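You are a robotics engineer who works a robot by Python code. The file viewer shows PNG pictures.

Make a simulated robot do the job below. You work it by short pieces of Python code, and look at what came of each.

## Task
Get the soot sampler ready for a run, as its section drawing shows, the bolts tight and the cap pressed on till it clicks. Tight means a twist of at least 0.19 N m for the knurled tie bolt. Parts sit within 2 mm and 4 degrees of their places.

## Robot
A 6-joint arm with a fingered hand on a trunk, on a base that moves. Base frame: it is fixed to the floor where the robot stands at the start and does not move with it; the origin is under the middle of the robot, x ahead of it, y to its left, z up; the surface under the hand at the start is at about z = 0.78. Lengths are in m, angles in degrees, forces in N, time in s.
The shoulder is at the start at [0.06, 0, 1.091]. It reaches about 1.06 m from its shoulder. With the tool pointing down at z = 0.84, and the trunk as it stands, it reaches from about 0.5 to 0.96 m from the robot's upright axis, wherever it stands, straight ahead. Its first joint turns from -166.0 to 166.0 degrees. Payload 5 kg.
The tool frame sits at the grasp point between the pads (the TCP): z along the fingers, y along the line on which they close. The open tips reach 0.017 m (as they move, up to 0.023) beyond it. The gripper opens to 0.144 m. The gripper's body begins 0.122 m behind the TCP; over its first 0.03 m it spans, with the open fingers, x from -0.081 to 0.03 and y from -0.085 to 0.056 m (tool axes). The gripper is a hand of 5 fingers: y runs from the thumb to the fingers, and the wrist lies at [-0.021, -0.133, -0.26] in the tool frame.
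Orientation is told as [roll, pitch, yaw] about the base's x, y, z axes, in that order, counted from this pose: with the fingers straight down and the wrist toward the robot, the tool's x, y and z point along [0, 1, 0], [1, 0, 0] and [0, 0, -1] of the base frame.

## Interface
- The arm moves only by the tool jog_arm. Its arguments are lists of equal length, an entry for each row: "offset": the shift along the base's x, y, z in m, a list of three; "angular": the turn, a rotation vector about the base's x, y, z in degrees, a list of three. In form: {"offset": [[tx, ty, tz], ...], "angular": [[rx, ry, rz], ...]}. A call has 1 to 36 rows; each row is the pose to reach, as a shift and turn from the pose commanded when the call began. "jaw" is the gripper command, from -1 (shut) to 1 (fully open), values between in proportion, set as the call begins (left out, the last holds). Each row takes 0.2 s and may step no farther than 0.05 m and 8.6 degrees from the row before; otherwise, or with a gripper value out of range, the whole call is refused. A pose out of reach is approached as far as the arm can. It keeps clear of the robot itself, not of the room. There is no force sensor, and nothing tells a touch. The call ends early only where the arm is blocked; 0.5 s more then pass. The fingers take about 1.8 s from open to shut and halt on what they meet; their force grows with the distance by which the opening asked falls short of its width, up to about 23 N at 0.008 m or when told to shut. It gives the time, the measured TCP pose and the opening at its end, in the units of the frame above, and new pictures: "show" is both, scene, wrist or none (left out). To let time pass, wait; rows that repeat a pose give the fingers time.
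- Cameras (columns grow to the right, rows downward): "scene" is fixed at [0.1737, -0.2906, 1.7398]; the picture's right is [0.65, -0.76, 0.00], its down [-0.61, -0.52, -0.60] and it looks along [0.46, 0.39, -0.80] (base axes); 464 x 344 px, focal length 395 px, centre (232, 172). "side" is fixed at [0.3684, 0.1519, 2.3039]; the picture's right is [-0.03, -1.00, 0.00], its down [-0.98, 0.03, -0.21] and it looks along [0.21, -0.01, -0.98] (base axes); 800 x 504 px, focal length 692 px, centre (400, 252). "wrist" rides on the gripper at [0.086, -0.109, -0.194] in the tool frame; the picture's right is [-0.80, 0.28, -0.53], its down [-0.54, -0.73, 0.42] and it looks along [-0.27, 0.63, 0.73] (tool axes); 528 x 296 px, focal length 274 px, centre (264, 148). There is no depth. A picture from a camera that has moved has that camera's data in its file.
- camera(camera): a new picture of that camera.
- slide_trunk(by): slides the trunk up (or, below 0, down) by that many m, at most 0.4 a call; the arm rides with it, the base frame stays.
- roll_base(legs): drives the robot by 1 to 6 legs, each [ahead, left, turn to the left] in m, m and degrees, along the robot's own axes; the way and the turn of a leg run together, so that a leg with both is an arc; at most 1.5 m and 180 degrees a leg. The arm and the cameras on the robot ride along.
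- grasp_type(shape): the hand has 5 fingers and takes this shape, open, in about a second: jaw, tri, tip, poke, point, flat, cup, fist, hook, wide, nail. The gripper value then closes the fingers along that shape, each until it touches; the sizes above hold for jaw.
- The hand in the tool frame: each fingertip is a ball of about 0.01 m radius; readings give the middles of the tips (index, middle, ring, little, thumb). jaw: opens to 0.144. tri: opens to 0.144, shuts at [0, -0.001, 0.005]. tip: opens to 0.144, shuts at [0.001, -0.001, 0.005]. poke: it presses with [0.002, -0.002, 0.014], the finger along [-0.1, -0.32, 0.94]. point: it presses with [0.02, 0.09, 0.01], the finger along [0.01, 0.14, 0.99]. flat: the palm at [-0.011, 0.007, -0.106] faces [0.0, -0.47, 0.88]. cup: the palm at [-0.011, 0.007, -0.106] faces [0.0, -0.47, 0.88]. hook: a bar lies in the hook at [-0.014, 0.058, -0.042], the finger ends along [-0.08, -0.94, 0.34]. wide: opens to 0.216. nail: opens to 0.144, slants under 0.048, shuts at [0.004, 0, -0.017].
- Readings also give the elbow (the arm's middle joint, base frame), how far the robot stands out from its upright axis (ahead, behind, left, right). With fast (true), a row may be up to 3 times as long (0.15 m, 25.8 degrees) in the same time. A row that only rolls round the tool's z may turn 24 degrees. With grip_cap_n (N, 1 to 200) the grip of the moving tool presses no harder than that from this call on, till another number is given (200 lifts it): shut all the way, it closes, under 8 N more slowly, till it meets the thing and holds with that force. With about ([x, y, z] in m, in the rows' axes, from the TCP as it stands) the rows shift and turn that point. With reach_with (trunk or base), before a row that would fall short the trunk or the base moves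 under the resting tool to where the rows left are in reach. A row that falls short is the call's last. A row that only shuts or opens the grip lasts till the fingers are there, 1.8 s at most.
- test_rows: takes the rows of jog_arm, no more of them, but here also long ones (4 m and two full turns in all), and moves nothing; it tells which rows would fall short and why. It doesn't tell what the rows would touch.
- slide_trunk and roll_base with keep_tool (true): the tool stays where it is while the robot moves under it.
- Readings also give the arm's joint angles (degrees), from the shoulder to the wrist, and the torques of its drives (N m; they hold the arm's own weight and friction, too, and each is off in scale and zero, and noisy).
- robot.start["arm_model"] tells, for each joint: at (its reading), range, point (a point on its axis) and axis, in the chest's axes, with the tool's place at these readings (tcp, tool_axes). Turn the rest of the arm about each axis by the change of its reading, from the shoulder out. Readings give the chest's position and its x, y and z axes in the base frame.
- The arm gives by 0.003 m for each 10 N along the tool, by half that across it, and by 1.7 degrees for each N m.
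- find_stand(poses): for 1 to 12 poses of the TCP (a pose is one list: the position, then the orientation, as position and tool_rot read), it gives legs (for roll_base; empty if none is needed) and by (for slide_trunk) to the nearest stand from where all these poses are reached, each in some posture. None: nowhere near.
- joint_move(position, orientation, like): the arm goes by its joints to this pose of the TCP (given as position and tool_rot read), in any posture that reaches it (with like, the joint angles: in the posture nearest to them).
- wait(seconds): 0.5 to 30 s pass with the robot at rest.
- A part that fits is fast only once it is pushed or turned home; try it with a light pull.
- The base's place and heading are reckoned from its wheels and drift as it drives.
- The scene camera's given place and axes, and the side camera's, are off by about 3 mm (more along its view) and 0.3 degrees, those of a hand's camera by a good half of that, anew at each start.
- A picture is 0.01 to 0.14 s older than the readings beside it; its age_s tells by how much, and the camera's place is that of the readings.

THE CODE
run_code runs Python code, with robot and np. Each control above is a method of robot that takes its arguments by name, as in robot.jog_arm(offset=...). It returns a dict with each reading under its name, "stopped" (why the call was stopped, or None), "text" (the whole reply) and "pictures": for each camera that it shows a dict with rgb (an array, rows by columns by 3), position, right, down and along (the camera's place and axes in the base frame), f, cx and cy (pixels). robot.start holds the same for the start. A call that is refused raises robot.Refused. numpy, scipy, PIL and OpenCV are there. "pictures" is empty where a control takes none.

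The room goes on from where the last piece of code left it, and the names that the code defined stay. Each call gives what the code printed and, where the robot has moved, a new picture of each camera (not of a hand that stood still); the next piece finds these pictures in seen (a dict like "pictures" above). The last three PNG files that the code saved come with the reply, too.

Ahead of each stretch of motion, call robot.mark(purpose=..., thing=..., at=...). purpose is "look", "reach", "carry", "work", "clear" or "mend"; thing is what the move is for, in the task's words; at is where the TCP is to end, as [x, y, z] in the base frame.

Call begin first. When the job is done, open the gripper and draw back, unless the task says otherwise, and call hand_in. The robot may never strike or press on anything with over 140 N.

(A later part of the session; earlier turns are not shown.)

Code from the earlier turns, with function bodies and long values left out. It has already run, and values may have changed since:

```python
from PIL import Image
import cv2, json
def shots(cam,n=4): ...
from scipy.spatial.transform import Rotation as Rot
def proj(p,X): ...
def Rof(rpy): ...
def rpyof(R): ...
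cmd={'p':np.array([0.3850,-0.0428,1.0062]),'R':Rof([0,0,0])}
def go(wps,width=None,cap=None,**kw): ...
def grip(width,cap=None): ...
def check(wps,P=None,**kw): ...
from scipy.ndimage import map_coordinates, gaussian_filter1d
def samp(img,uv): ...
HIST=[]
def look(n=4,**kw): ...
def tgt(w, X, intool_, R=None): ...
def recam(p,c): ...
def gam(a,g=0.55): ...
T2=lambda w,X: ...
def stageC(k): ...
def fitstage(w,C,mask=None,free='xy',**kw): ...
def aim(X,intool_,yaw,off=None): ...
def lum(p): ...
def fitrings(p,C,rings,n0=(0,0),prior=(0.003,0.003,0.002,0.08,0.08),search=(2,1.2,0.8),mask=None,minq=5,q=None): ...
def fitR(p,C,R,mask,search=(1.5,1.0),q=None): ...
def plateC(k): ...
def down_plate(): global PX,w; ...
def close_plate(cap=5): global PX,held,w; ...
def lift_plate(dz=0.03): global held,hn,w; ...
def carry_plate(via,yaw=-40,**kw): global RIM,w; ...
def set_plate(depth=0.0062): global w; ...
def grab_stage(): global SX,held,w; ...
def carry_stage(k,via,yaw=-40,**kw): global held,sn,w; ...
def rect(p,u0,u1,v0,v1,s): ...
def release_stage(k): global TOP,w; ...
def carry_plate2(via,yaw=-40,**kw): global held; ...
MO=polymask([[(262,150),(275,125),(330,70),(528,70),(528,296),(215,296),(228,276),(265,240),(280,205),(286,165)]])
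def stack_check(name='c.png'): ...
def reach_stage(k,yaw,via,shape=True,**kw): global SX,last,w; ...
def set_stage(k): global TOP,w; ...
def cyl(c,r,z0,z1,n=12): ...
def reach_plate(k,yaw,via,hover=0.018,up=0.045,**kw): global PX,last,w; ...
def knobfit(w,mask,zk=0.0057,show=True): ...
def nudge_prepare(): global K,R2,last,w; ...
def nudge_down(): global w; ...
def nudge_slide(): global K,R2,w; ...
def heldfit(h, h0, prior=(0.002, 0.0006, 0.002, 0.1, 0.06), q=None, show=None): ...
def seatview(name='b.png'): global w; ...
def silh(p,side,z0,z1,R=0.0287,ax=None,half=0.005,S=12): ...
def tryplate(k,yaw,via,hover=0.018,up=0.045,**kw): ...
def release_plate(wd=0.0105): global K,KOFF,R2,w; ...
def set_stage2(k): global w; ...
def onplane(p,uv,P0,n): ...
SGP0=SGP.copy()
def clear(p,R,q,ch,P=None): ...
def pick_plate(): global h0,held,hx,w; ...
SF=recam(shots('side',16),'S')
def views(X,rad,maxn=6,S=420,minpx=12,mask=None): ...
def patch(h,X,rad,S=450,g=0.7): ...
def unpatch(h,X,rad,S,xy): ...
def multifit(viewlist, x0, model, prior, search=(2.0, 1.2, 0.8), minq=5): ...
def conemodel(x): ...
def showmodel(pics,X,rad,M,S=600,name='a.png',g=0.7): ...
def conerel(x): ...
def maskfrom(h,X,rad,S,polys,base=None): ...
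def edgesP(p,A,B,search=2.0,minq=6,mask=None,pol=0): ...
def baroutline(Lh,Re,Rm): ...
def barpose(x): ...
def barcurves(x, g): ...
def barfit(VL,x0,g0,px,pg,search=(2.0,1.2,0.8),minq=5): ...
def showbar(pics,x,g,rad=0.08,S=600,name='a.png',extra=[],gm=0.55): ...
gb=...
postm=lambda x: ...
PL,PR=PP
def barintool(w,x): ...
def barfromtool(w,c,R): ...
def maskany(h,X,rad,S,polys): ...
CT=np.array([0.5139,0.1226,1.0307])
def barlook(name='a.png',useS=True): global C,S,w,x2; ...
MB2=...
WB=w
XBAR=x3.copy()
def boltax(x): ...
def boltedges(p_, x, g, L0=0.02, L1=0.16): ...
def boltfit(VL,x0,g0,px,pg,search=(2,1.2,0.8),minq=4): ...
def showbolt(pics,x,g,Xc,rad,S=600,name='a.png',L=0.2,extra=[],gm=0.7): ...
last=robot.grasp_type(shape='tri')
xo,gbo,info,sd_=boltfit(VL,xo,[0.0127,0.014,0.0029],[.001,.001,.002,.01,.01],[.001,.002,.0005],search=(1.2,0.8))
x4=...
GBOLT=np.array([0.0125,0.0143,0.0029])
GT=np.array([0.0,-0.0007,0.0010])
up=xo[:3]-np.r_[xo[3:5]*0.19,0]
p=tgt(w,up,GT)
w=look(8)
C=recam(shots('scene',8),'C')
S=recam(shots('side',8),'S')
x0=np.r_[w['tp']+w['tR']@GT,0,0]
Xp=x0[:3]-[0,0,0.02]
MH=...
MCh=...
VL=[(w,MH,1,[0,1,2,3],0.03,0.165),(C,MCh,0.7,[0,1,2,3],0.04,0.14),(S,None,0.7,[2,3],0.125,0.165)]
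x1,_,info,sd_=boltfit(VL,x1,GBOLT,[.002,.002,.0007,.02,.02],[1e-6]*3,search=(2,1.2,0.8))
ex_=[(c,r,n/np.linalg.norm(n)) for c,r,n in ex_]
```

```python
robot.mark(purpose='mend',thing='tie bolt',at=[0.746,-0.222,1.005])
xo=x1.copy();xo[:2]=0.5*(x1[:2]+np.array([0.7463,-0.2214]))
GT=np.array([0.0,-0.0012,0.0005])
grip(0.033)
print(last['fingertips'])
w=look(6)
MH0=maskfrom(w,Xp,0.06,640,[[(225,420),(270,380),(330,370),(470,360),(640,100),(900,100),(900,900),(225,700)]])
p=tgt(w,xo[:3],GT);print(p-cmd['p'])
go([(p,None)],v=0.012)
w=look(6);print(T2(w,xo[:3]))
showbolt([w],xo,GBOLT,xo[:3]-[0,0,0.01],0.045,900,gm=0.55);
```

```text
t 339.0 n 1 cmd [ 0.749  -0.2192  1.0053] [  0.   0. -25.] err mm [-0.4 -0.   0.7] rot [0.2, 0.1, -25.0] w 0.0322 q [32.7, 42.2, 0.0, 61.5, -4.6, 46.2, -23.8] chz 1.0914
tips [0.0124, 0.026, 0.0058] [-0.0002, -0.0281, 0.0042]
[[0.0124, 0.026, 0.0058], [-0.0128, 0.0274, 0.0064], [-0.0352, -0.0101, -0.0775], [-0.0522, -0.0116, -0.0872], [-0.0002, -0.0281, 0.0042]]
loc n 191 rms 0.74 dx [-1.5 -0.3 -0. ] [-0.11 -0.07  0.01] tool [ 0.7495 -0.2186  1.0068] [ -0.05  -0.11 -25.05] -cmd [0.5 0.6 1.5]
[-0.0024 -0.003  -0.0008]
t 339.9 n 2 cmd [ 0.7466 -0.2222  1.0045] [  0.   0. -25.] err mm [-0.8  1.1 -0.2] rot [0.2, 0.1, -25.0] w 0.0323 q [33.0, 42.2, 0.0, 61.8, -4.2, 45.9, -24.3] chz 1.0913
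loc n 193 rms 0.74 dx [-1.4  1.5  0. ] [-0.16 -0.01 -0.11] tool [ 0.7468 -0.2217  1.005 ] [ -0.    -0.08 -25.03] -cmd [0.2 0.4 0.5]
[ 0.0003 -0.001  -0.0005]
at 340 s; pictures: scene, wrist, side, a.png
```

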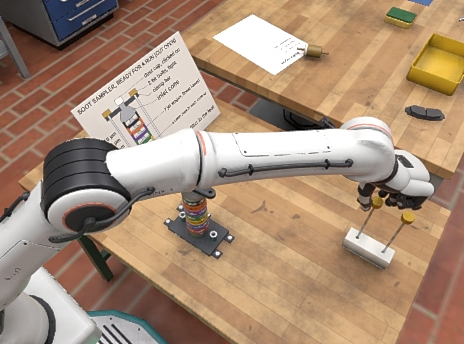

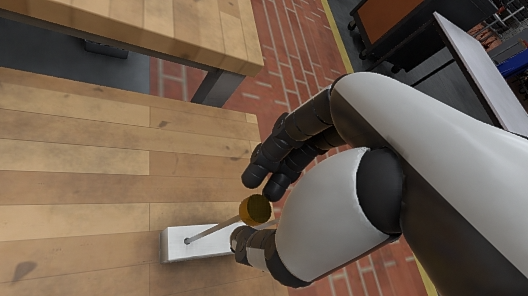

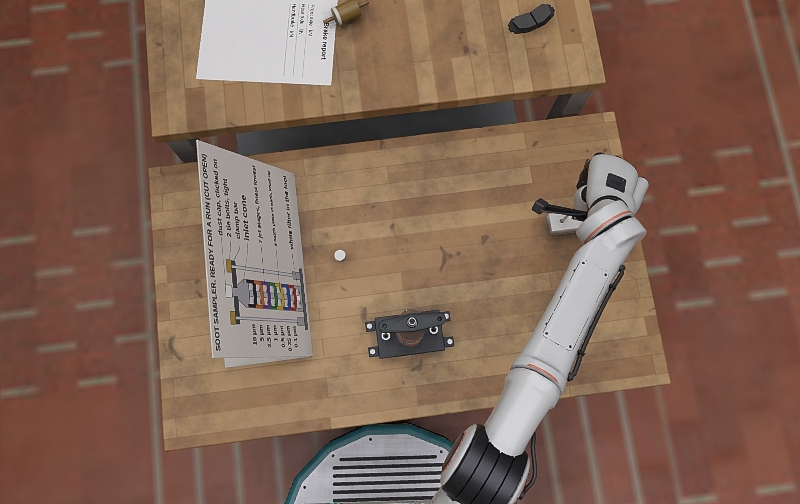

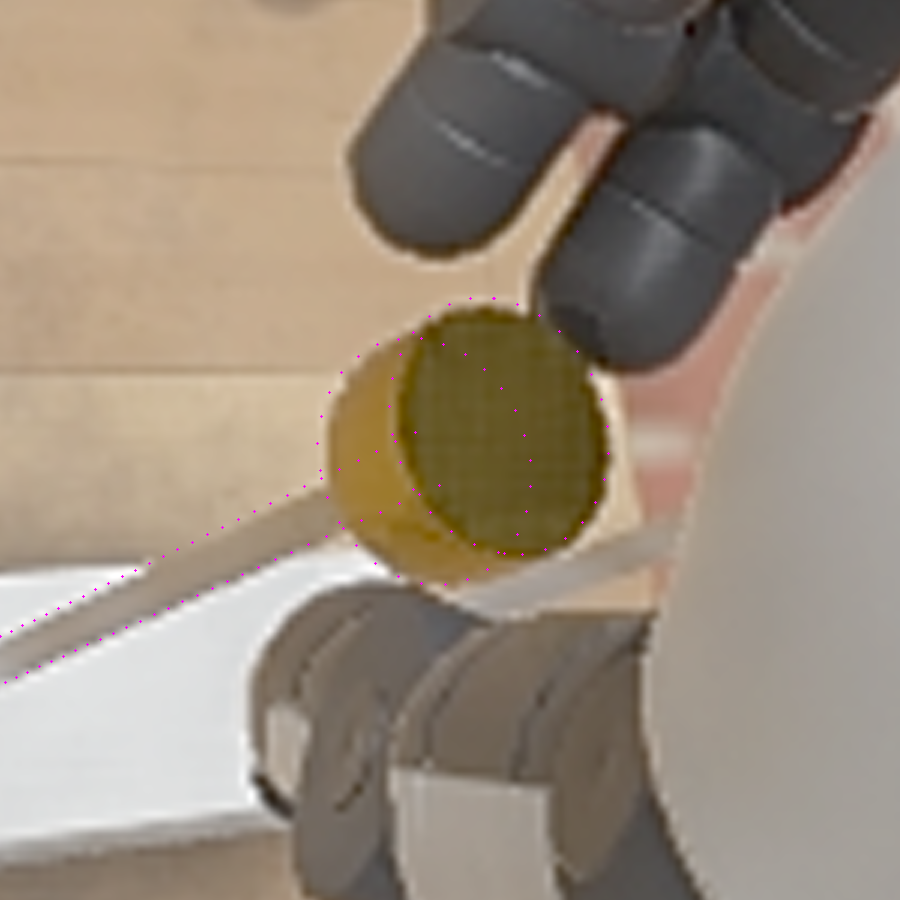

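```python
robot.mark(purpose='reach',thing='tie bolt',at=[0.746,-0.222,1.005])
grip(0,cap=18)
print(last['fingertips'])
w=look(8);C=recam(shots('scene',8),'C');S=recam(shots('side',8),'S')
def ballmask(w,tips=None,r=0.0115):
    m=np.zeros((296,528),np.uint8);tips=last['fingertips'] if tips is None else tips
    for i in(0,1,4):
        P_=w['tp']+w['tR']@(np.array(tips[i])+[0.0004,-0.002,0]);u=proj(w,P_);d=(P_-w['position'])@np.array(w['along'])
        cv2.circle(m,(int(round(u[0])),int(round(u[1]))),int(round(r*274/d)),1,-1)
    return m>0
MG=np.zeros((296,528),np.uint8);cv2.fillPoly(MG,[np.array([(229,232),(234,222),(246,219),(262,221),(276,218),(290,175),(340,140),(528,0),(528,296),(229,296)]),np.array([(236,186),(255,140),(330,80),(340,140),(285,195),(270,200)])],1);MG=MG>0
MH=MG|ballmask(w)
MCh=maskany(C,xo[:3]-[0,0,0.02],0.06,640,[[(0,0),(640,0),(640,400),(420,340),(400,240),(380,222),(290,230),(275,330),(230,390),(0,400)]])
VL=[(w,MH,1,[0,1,2,3],0.03,0.165),(C,MCh,0.7,[0,1,2,3],0.04,0.14),(S,None,0.7,[2,3],0.125,0.165)]
x1,_,info,sd_=boltfit(VL,xo,GBOLT,[.002,.002,.0007,.02,.02],[1e-6]*3,search=(2,1.2,0.8));print(x1[:3],np.degrees(x1[3:]),info,sd_[:5],T2(w,x1[:3]),x1[:3]-xo[:3])
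def ballcirc(w):
    o=[]
    for i in(0,1,4):
        P_=w['tp']+w['tR']@(np.array(last['fingertips'][i])+[0.0004,-0.002,0]);n=w['position']-P_;o.append((P_,0.01,n/np.linalg.norm(n)))
    return o
def contacts(h): return [round(float(np.linalg.norm((np.array(last['fingertips'][i])+[0.0004,-0.002,0]-h)[:2]))*1e3,1) for i in(0,1,4)]
print(contacts(T2(w,x1[:3])))
showbolt([w,C],x1,GBOLT,x1[:3]-[0,0,0.01],0.045,900,extra=ballcirc(w),gm=0.55);
```

```text
t 341.0 n 1 cmd [ 0.7466 -0.2222  1.0045] [  0.   0. -25.] err mm [-0.4  1.   0.3] rot [0.2, 0.1, -25.0] w 0.0184 q [33.0, 42.2, 0.0, 61.7, -4.3, 46.0, -24.3] chz 1.0913
tips [0.0123, 0.0163, 0.0061] [0.0, -0.0224, 0.0031]
[[0.0123, 0.0163, 0.0061], [-0.0116, 0.0205, 0.0043], [-0.0352, -0.0101, -0.0775], [-0.0522, -0.0116, -0.0872], [0.0, -0.0224, 0.0031]]
loc n 195 rms 0.79 dx [-1.5  1.5  0.1] [-0.17 -0.04 -0.11] tool [ 0.7472 -0.2218  1.0056] [ -0.01  -0.11 -25.03] -cmd [0.6 0.3 1.2]
[ 0.7443 -0.2216  1.0057] [-1.2393 -0.8386] [(0, 4, 0.24, 0.24), (1, 6, -0.2, 0.2), (2, 28, -0.2, 0.2), (3, 33, 0.17, 0.17), (0, 1, -0.07, 0.07), (1, 7, -0.19, 0.19), (2, 25, -0.08, 0.08), (3, 25, 0.05, 0.05), (2, 11, -0.08, 0.08), (3, 11, 0.04, 0.08)] [0.0003 0.0003 0.0005 0.0027 0.0039] [-0.001  -0.0027 -0.    ] [-0.0017 -0.0005  0.0002]
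[21.9, 23.6, 21.7]
at 341 s; pictures: scene, wrist, side, a.png
```

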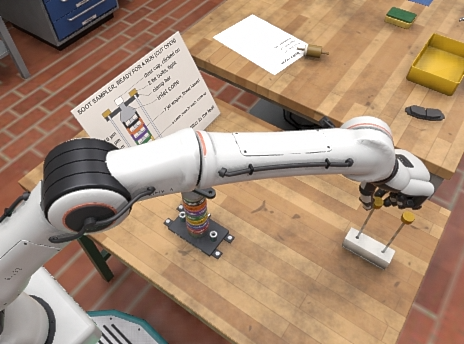

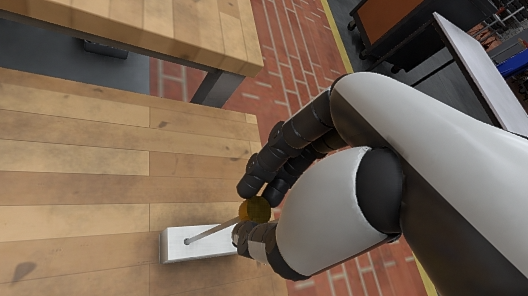

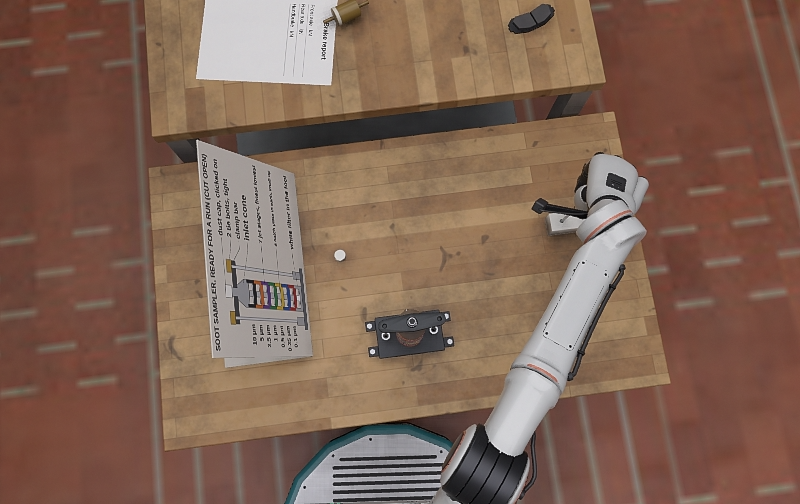

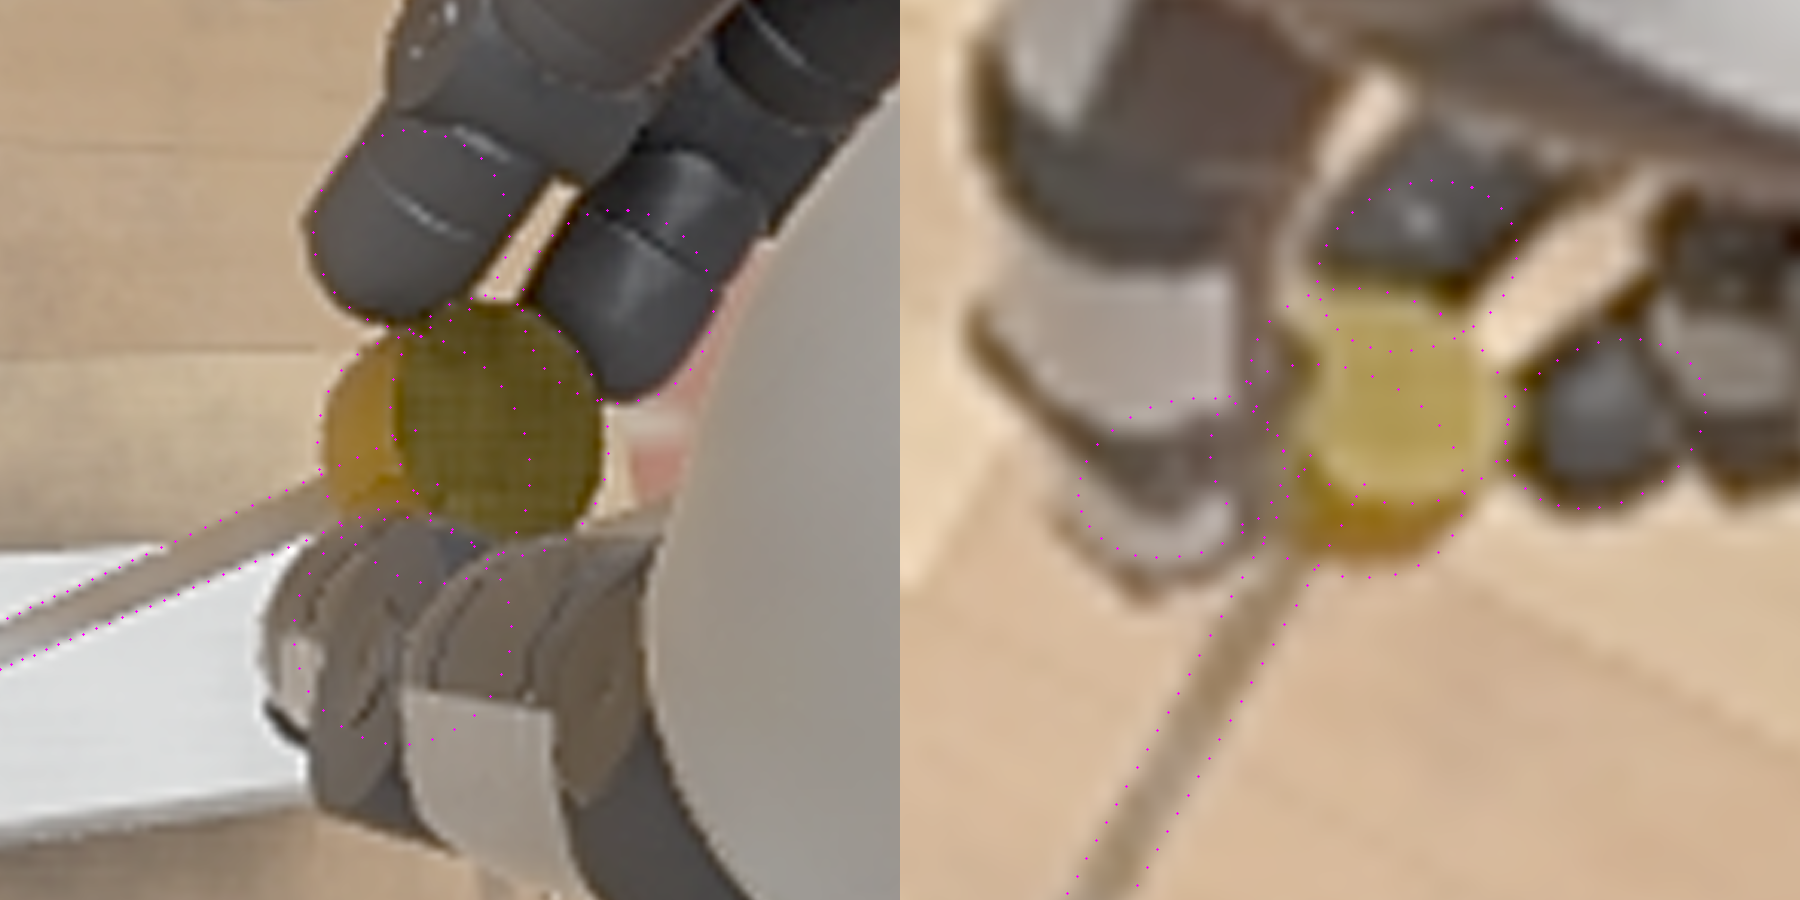

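```python
robot.mark(purpose='carry',thing='tie bolt',at=[0.51,0.175,1.035])
def boltintool(w,x): return T2(w,x[:3]),w['tR'].T@boltax(x)
def boltfromtool(w,c,n):
    n=w['tR']@n;return np.r_[w['tp']+w['tR']@c,n[:2]/n[2]]
hc,hn=boltintool(w,x1)
go([(cmd['p']+boltax(x1)*0.066,None)],v=0.07,v0=0.025,d0=0.006)
print(last['fingertips'])
w=look(8);C=recam(shots('scene',8),'C');S=recam(shots('side',8),'S')
x0=boltfromtool(w,hc,hn)
showbolt([w,C,S],x0,GBOLT,x0[:3]-boltax(x0)*0.17,0.07,640,L=0.218);
```

```text
t 342.9 n 7 cmd [ 0.7452 -0.2231  1.0704] [  0.   0. -25.] err mm [ 0.6  0.  -0.1] rot [0.2, 0.1, -25.0] w 0.0158 q [33.2, 40.9, 0.0, 54.6, -8.1, 55.9, -25.9] chz 1.0913
[[0.0129, 0.0152, 0.004], [-0.0116, 0.0191, 0.0061], [-0.036, -0.0069, -0.0924], [-0.0524, -0.0077, -0.0999], [0.0002, -0.0196, 0.0045]]
loc n 199 rms 0.7 dx [-0.3  0.6  0.6] [-0.17 -0.03 -0.11] tool [ 0.7454 -0.2235  1.0714] [  0.    -0.04 -25.05] -cmd [ 0.2 -0.4  1. ]
at 343 s; pictures: scene, wrist, side, a.png
```

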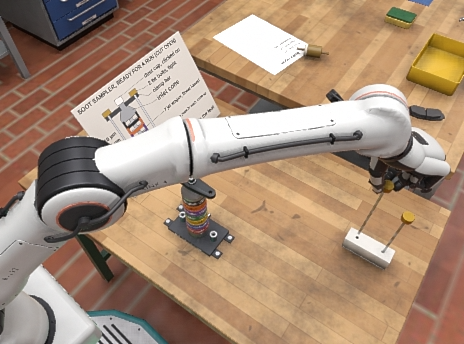

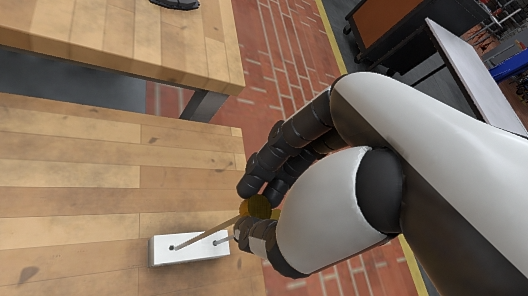

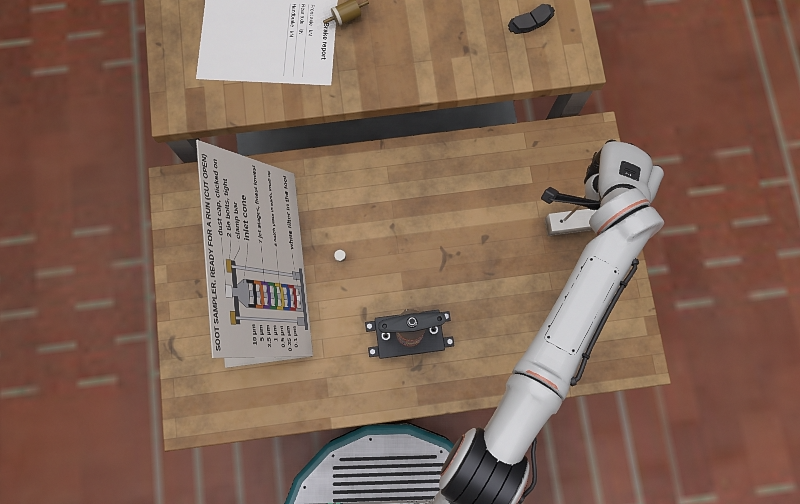

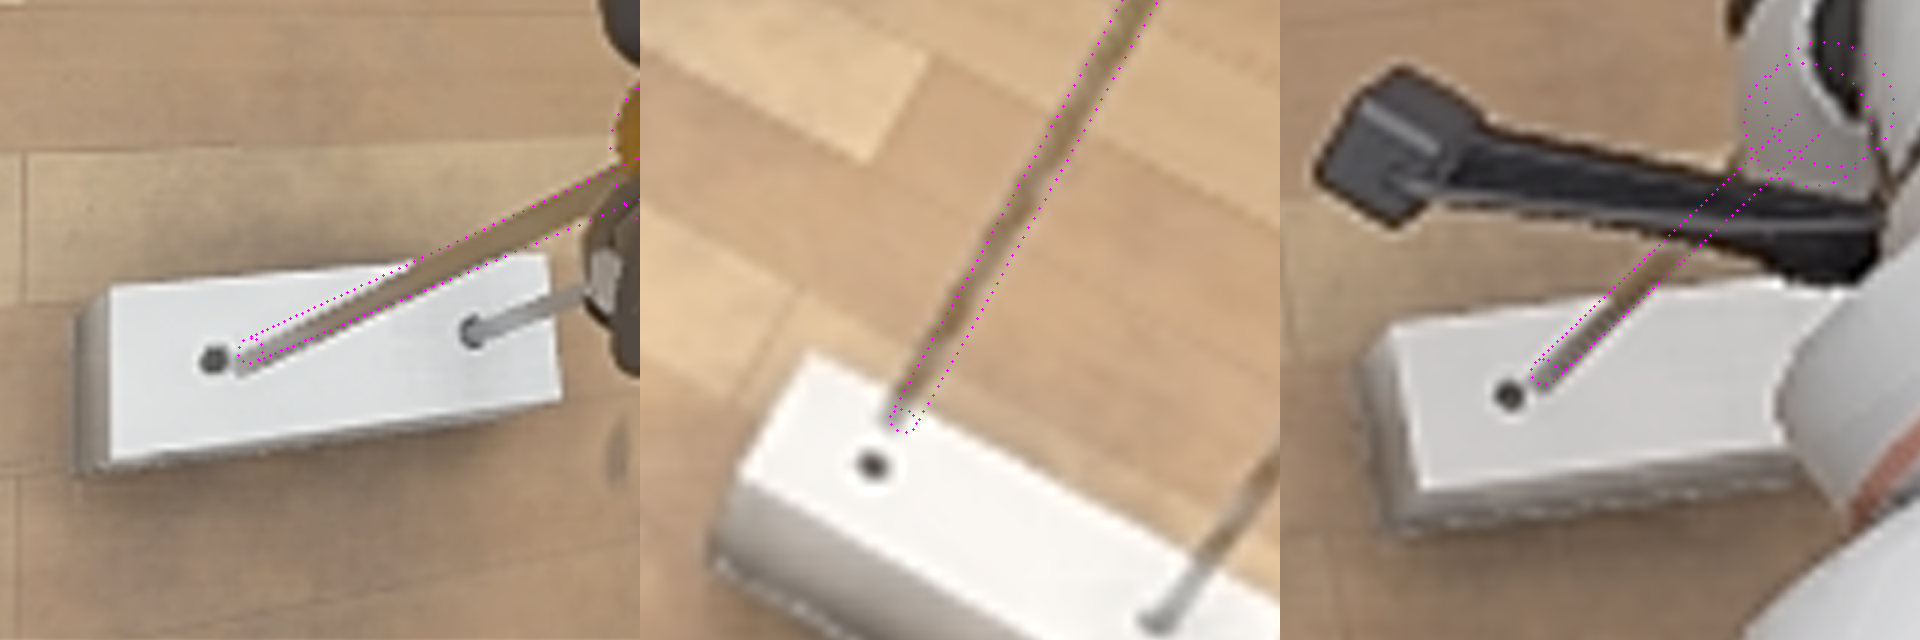

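```python
Xp=x0[:3]-boltax(x0)*0.17
MH=MG|ballmask(w)
VL=[(w,MH,1,[0,1,2,3],0.03,0.21),(C,None,0.7,[2,3],0.05,0.21),(S,None,0.7,[2,3],0.14,0.21)]
x1,_,info,sd_=boltfit(VL,x0,GBOLT,[.002,.002,.001,.02,.02],[1e-6]*3,search=(2.5,1.5,0.8));print(x1[:3],np.degrees(x1[3:]),info,sd_[:5],T2(w,x1[:3]))
print(contacts(T2(w,x1[:3])))
def tipscan(p_,x,L0=0.2,L1=0.235):
    d=np.arange(L0,L1,0.0005);P_=x[:3]-boltax(x)*d[:,None];v=samp(p_['rgb'],proj(p_,P_)).mean(-1);g=np.abs(gaussian_filter1d(v,2,order=1))
    vd=(p_['position']-P_[0]);vd/=np.linalg.norm(vd);c=abs(vd@boltax(x));return d[g.argmax()],0.0026*c/np.sqrt(1-c*c)
for p_ in(w,C,S): print(tipscan(p_,x1,0.21,0.232))
showbolt([w,C,S],x1,GBOLT,x1[:3]-boltax(x1)*0.2,0.035,640,L=0.219);
showbolt([w],x1,GBOLT,x1[:3]-[0,0,0.01],0.045,800,'b.png',extra=ballcirc(w),gm=0.55);
```

```text
[ 0.7442 -0.224   1.0717] [ 0.1834 -1.6117] [(0, 3, -0.08, 0.08), (1, 6, -0.02, 0.12), (2, 38, -0.19, 0.19), (3, 44, 0.19, 0.19), (2, 40, -0.08, 0.17), (3, 40, 0.04, 0.08), (2, 18, -0.07, 0.07), (3, 18, 0.3, 0.3)] [0.0002 0.0003 0.0006 0.0018 0.0027] [-0.001  -0.0009 -0.0003]
[20.0, 20.7, 20.8]
(np.float64(0.2235), np.float64(0.007229667994948562))
(np.float64(0.2295), np.float64(0.0039779677150131275))
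(np.float64(0.2275), np.float64(0.006653792883767795))
at 343 s; pictures: a.png, b.png
```

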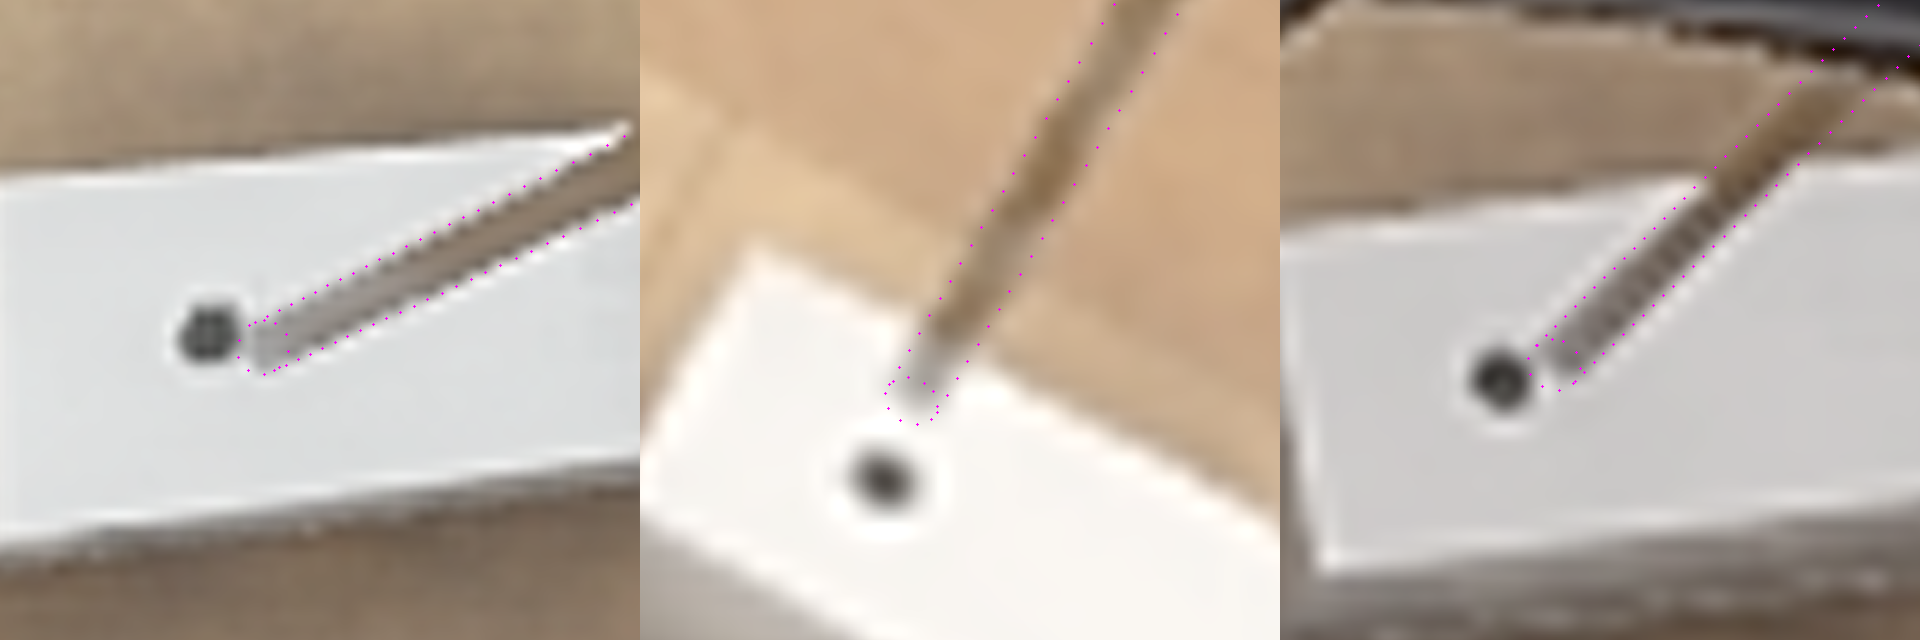

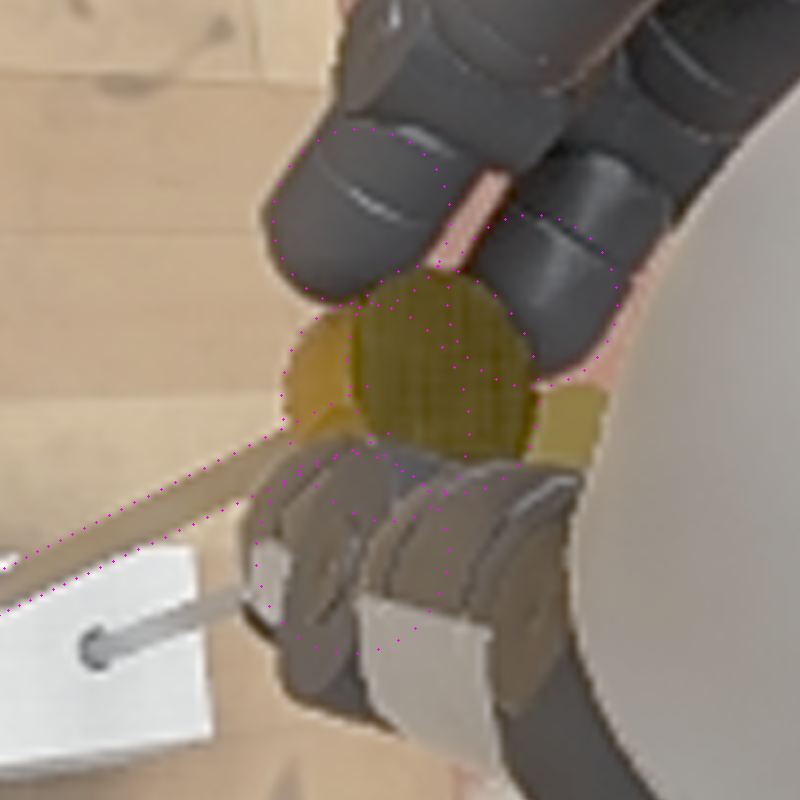

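```python
LB=0.217;GBOLT=np.array([0.0125,0.0143,0.0027])
hc,hn=boltintool(w,x1)
def align(a,b):
    ax=np.cross(a,b);s=np.linalg.norm(ax);return Rot.from_rotvec(ax/max(s,1e-12)*np.arctan2(s,a@b)).as_matrix()
XBAR=x4.copy();XBAR[2]=1.0128;XBAR[4:]=0
c_,R_=barpose(XBAR);HL=c_+R_[:,0]*gb[0];HR=c_-R_[:,0]*gb[0];print(HL,HR)
def upright(yaw,hn,want=np.array([0,0,1.])):
    R=Rof([0,0,yaw]);return align(R@hn,want)@R
RL=upright(16,hn);print(rpyof(RL))
OFL=np.array([0.0018,0.0,0.0015])
p=HL+[0,0,0.011+LB]-RL@hc-OFL;print(p)
wp=[([0.71,-0.15,1.17],-17),([0.60,0.05,1.278],3),(p+[0.004,-0.004,0.034],RL),(p,RL)]
check(wp,P=np.vstack([SGP0]),v=0.16,acc=0.25,blend=0.07,w=25)
go(wp,v=0.16,acc=0.25,blend=0.07,w=25)
print(last['fingertips'])
w=look(8);C=recam(shots('scene',8),'C');S=recam(shots('side',8),'S')
x0=boltfromtool(w,hc,hn);print(x0[:3]-boltax(x0)*LB-HL,np.degrees(x0[3:]))
showbolt([w,C,S],x0,GBOLT,HL+[0,0,0.02],0.07,640,L=LB,extra=[(HL,0.0046,None),(HR,0.0046,None),(PL,0.0091,None)]);
```

```text
[0.5083 0.1738 1.0128] [0.5191 0.0707 1.0128]
[-1.3783 -0.8906 16.0107]
[0.5071 0.175  1.239 ]
rows 21 qmin [ 10. -19.   0.  55.  -8.  56. -51.] qmax [ 33.  40.   0. 106.  -2.  74. -26.] maxstep [2. 4. 0. 4. 1. 2. 2.] clear [0.165 0.265 0.056]
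every row is in reach
fingertips at the last pose, as now bent (base frame): [[0.518, 0.191, 1.234], [0.529, 0.168, 1.233], [0.509, 0.14, 1.331], [0.512, 0.125, 1.34], [0.489, 0.17, 1.234]]
t 348.1 n 21 cmd [0.5071 0.175  1.239 ] [-1.4 -0.9 16. ] err mm [ 1.1  0.4 -1. ] rot [-1.2, -0.9, 16.0] w 0.0157 q [10.7, -18.1, 0.0, 105.4, -1.3, 69.1, -50.5] chz 1.0908
[[0.012, 0.0149, 0.0051], [-0.0132, 0.0184, 0.0049], [-0.0357, -0.0066, -0.0935], [-0.0524, -0.0077, -0.0999], [0.0002, -0.0196, 0.0045]]
loc n 135 rms 0.64 dx [0.8 1.2 0.5] [-0.02 -0.11 -0.  ] tool [0.509  0.1744 1.2399] [-1.28 -0.99 15.87] -cmd [ 1.9 -0.6  0.9]
[ 0.0004 -0.0002  0.0104] [-0.0711 -0.1179]
at 348 s; pictures: scene, wrist, side, a.png
```

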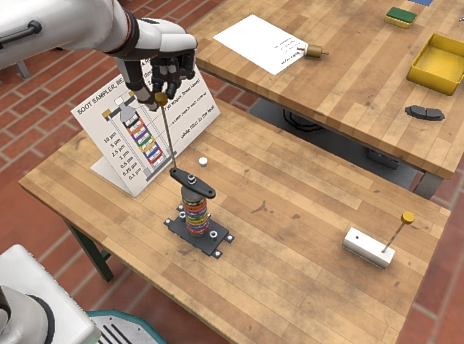

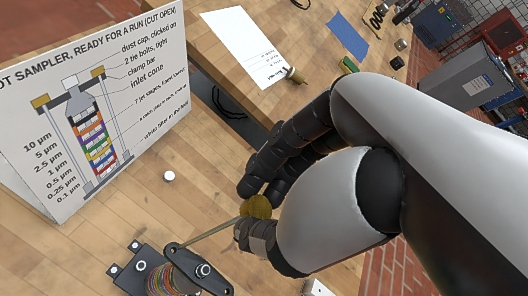

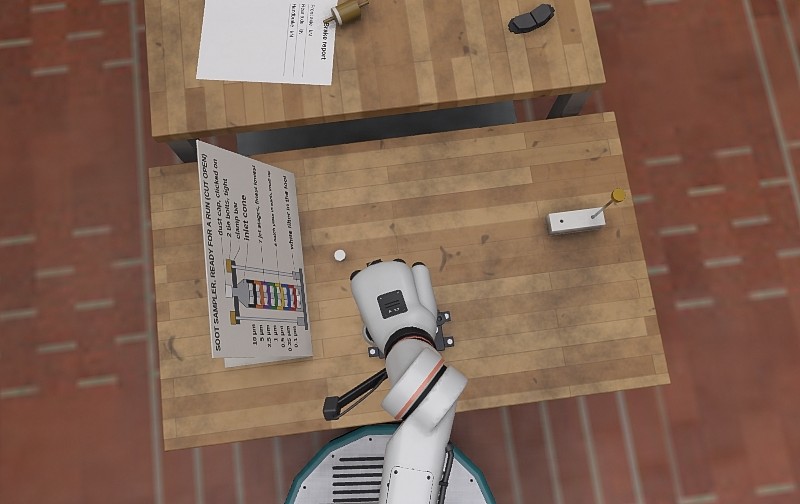

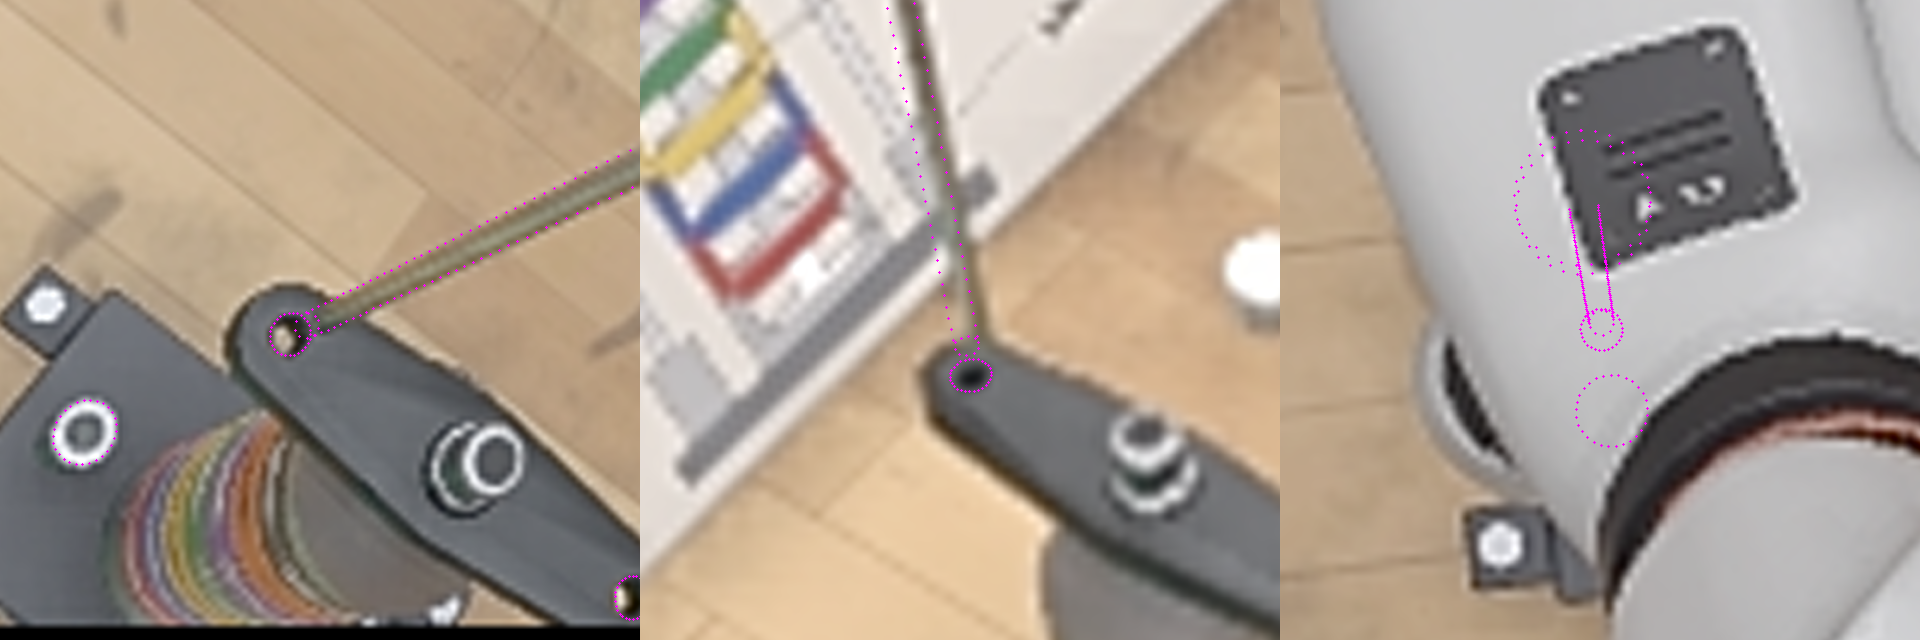

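```python
def lateral(p_,x,g,L0,L1,mask=None,se=2.0):
    # sideways offset (m) of the shank from the model, as a line fit over its length, in one picture
    n=boltax(x);d=np.arange(L0,L1,0.002);v=p_['position']-x[:3];u=np.cross(n,v);u/=np.linalg.norm(u)
    s=np.arange(-0.009,0.00901,0.0001);P_=x[:3]-n*d[:,None,None]+s[None,:,None]*u
    uv=proj(p_,P_.reshape(-1,3)).reshape(len(d),len(s),2);I=samp(p_['rgb'],uv)
    return I,u,d,s
def strip(p_,x,L0=0.02,L1=0.235,sx=2,sy=8):
    I,u,d,s=lateral(p_,x,GBOLT,L0,L1);im=cv2.resize(gam(np.clip(I,0,255).astype(np.uint8),0.8),None,fx=sx,fy=sy,interpolation=cv2.INTER_LINEAR)
    for o in(-0.0028,0,0.0028): im[::(4 if o else 12),int((o+0.009)/0.0001*sx)+1]=(255,0,255)
    im[int((LB-L0)/0.002*sy),::3]=(255,0,255)
    return im,u
MH=MG|ballmask(w)
VL=[(w,MH,1,[0,1,2,3],0.03,0.205),(C,None,0.8,[2,3],0.025,0.2)]
x1,_,info,sd_=boltfit(VL,x0,GBOLT,[.002,.002,.0007,.02,.02],[1e-6]*3,search=(1.8,1.2,0.8));print(x1[:3],np.degrees(x1[3:]),info,sd_[:5],T2(w,x1[:3]))
print('tip',(x1[:3]-boltax(x1)*LB-HL)*1e3)
a,u1=strip(w,x1);b,u2=strip(C,x1);print(u1,u2)
Image.fromarray(np.hstack([a,b])).save('b.png')
for nm,VL in(('wrist',[(w,MH,1,[0,1,3])]),('scene',[(C,None,1,[0,1,3,4])])):
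    xx,_,info,sd_=barfit(VL,XBAR,gb,[.002,.002,1e-5,.01,1e-4,1e-4],[1e-6]*7,search=(1.2,0.8));c_,R_=barpose(xx);print(nm,(c_+R_[:,0]*gb[0]-HL)*1e3,np.degrees(xx[3]),[i[1:] for i in info])
showbolt([w,C],x1,GBOLT,HL+[0,0,0.008],0.025,800,L=LB,extra=[(HL,0.0046,None)],gm=0.6);
```

```text
[0.5083 0.1729 1.2403] [-0.7784  0.2365] [(0, 3, 0.15, 0.15), (1, 6, -0.11, 0.16), (2, 34, 0.13, 0.13), (3, 43, -0.1, 0.1), (2, 44, -0.08, 0.08), (3, 41, 0.05, 0.08)] [0.0003 0.0001 0.0004 0.0023 0.0013] [-0.0012 -0.001  -0.0004]
tip [ 2.9942 -1.7861 10.5424]
[-0.4043 -0.9146 -0.0017] [ 0.8194 -0.573   0.0135]
wrist [ 0.1383 -0.3192 -0.0001] 95.9392790197785 [(44, -0.2, 0.2), (44, -0.07, 0.07), (12, -0.32, 0.32)]
scene [ 0.3283  0.5458 -0.0002] 95.9418631063388 [(58, -0.2, 0.2), (57, -0.08, 0.18), (11, -0.19, 0.19), (11, -0.33, 0.33)]
at 348 s; pictures: b.png, a.png
```

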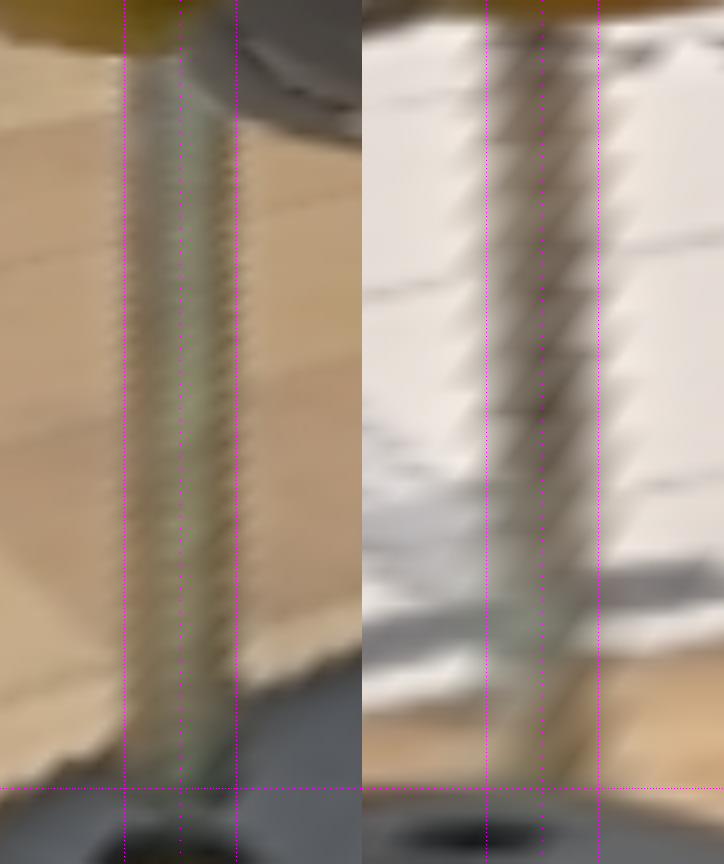

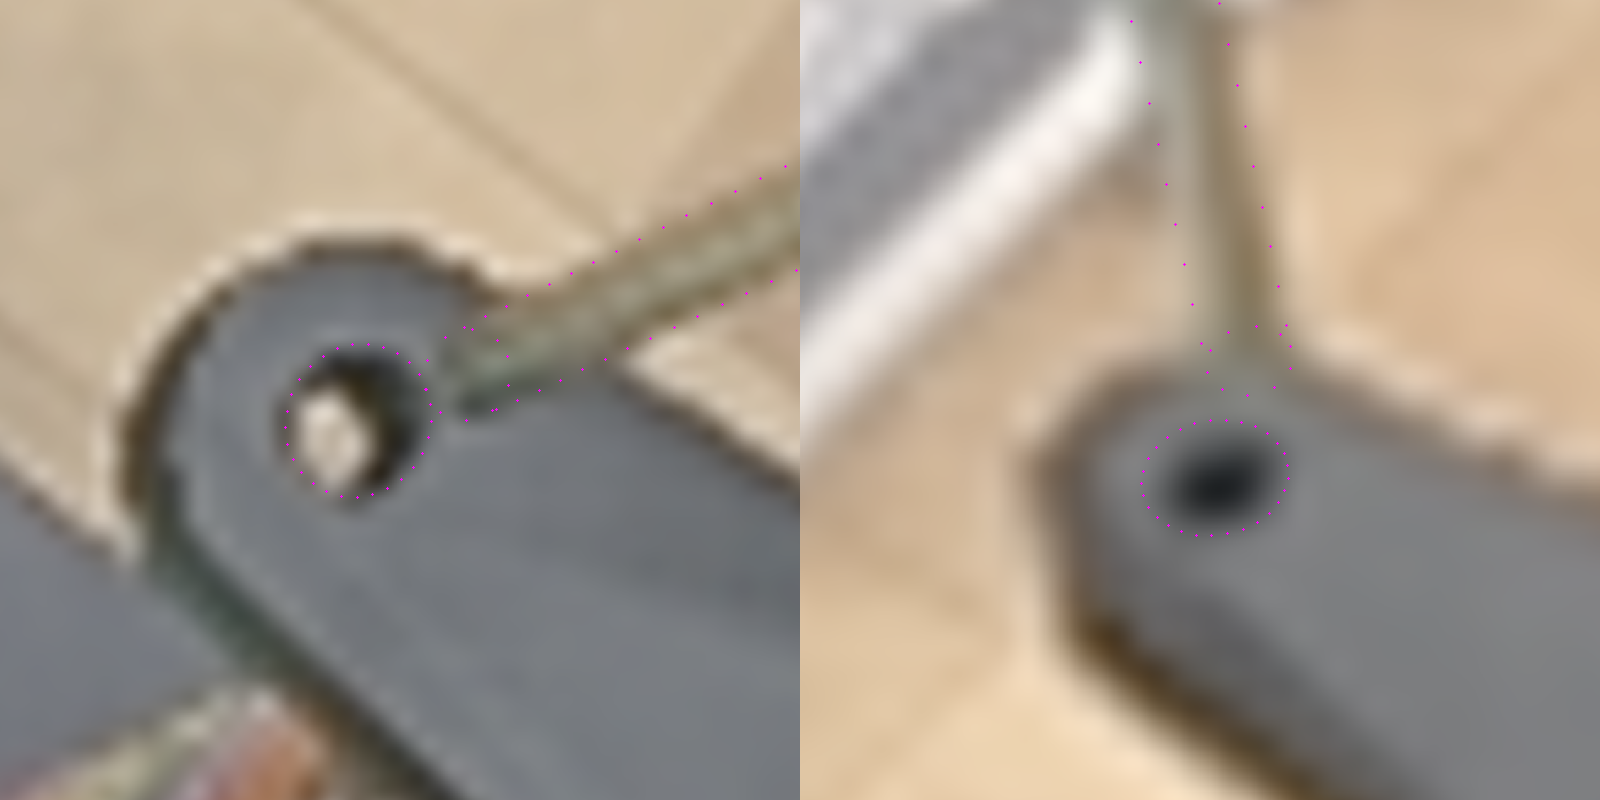

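```python
def boltmove(x,tipto,want,**kw):
    # rotate so that the bolt's axis becomes want, and bring its tip to tipto
    c,n=boltintool(w,x);dR=align(boltax(x),want/np.linalg.norm(want));Ra=dR@w['tR']
    return tgt(w,tipto,c-n*LB,Ra),dR@cmd['R']
def boltlook(H_,P_,L1=0.205,L0s=0.025,L1s=0.2,Xc=None,rad=0.025,mw=None,mc=None):
    global w,C,x1,hc,hn
    w=look(8);C=recam(shots('scene',8),'C')
    x0=boltfromtool(w,hc,hn);MH=MG|ballmask(w)
    if mw is not None: MH=MH|mw(w)
    VL=[(w,MH,1,[0,1,2,3],0.03,L1),(C,None if mc is None else mc(C),0.8,[2,3],L0s,L1s)]
    x1,_,info,sd_=boltfit(VL,x0,GBOLT,[.0008,.0008,.0007,.01,.01],[1e-6]*3,search=(1.6,1.1,0.8));hc,hn=boltintool(w,x1)
    n=boltax(x1);at=lambda z:(x1[:3]-n*(x1[2]-z)/n[2])
    print('head',x1[:3],'lean',np.degrees(x1[3:]).round(2),'pred',np.degrees(x0[3:]).round(2),'in tool',hc,[i[1:] for i in info])
    print('at bar',((at(H_[2])-H_)*1e3)[:2].round(1),'at post',((at(P_[2])-P_)*1e3)[:2].round(1),'tip z',round(x1[2]-LB,4))
    a,u1=strip(w,x1);b,u2=strip(C,x1);Image.fromarray(np.hstack([a,b])).save('b.png')
    showbolt([w,C],x1,GBOLT,x1[:3]-n*LB if Xc is None else Xc,rad,800,L=LB,extra=[(H_,0.0046,None),(P_,0.0059,None)],gm=0.6)
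HL=HL+[0.0001,-0.0001,0]
WANT=np.array([0,-0.0025,1.])
p,R=boltmove(x1,HL+[0,0,0.004],WANT);print(p-cmd['p'],rpyof(R))
go([(p,R)],v=0.015,w=1.5)
boltlook(HL,PL)
```

```text
[ 0.      0.0003 -0.0065] [-0.7987 -0.2472 16.0069]
t 349.1 n 4 cmd [0.5071 0.1752 1.2325] [-0.8 -0.2 16. ] err mm [0.9 0.8 0.9] rot [-0.9, -0.1, 15.9] w 0.0153 q [10.5, -17.7, 0.0, 105.7, -1.5, 69.0, -50.3] chz 1.0907
loc n 133 rms 0.66 dx [ 1.4  0.  -0.3] [ 0.01 -0.05 -0.15] tool [0.5089 0.1756 1.2335] [-1.11 -0.24 15.87] -cmd [1.8 0.4 1. ]
head [0.5083 0.1738 1.2336] lean [-0.59  0.09] pred [ 0.7  -0.08] in tool [-0.0015 -0.0011 -0.0001] [(3, 0.32, 0.32), (5, -0.1, 0.15), (36, 0.1, 0.13), (44, -0.06, 0.07), (44, -0.05, 0.11), (41, 0.07, 0.15)]
at bar [ 2.3 -0.3] at post [ 4.4 -1.6] tip z 1.0166
at 349 s; pictures: scene, wrist, side, b.png, a.png
```

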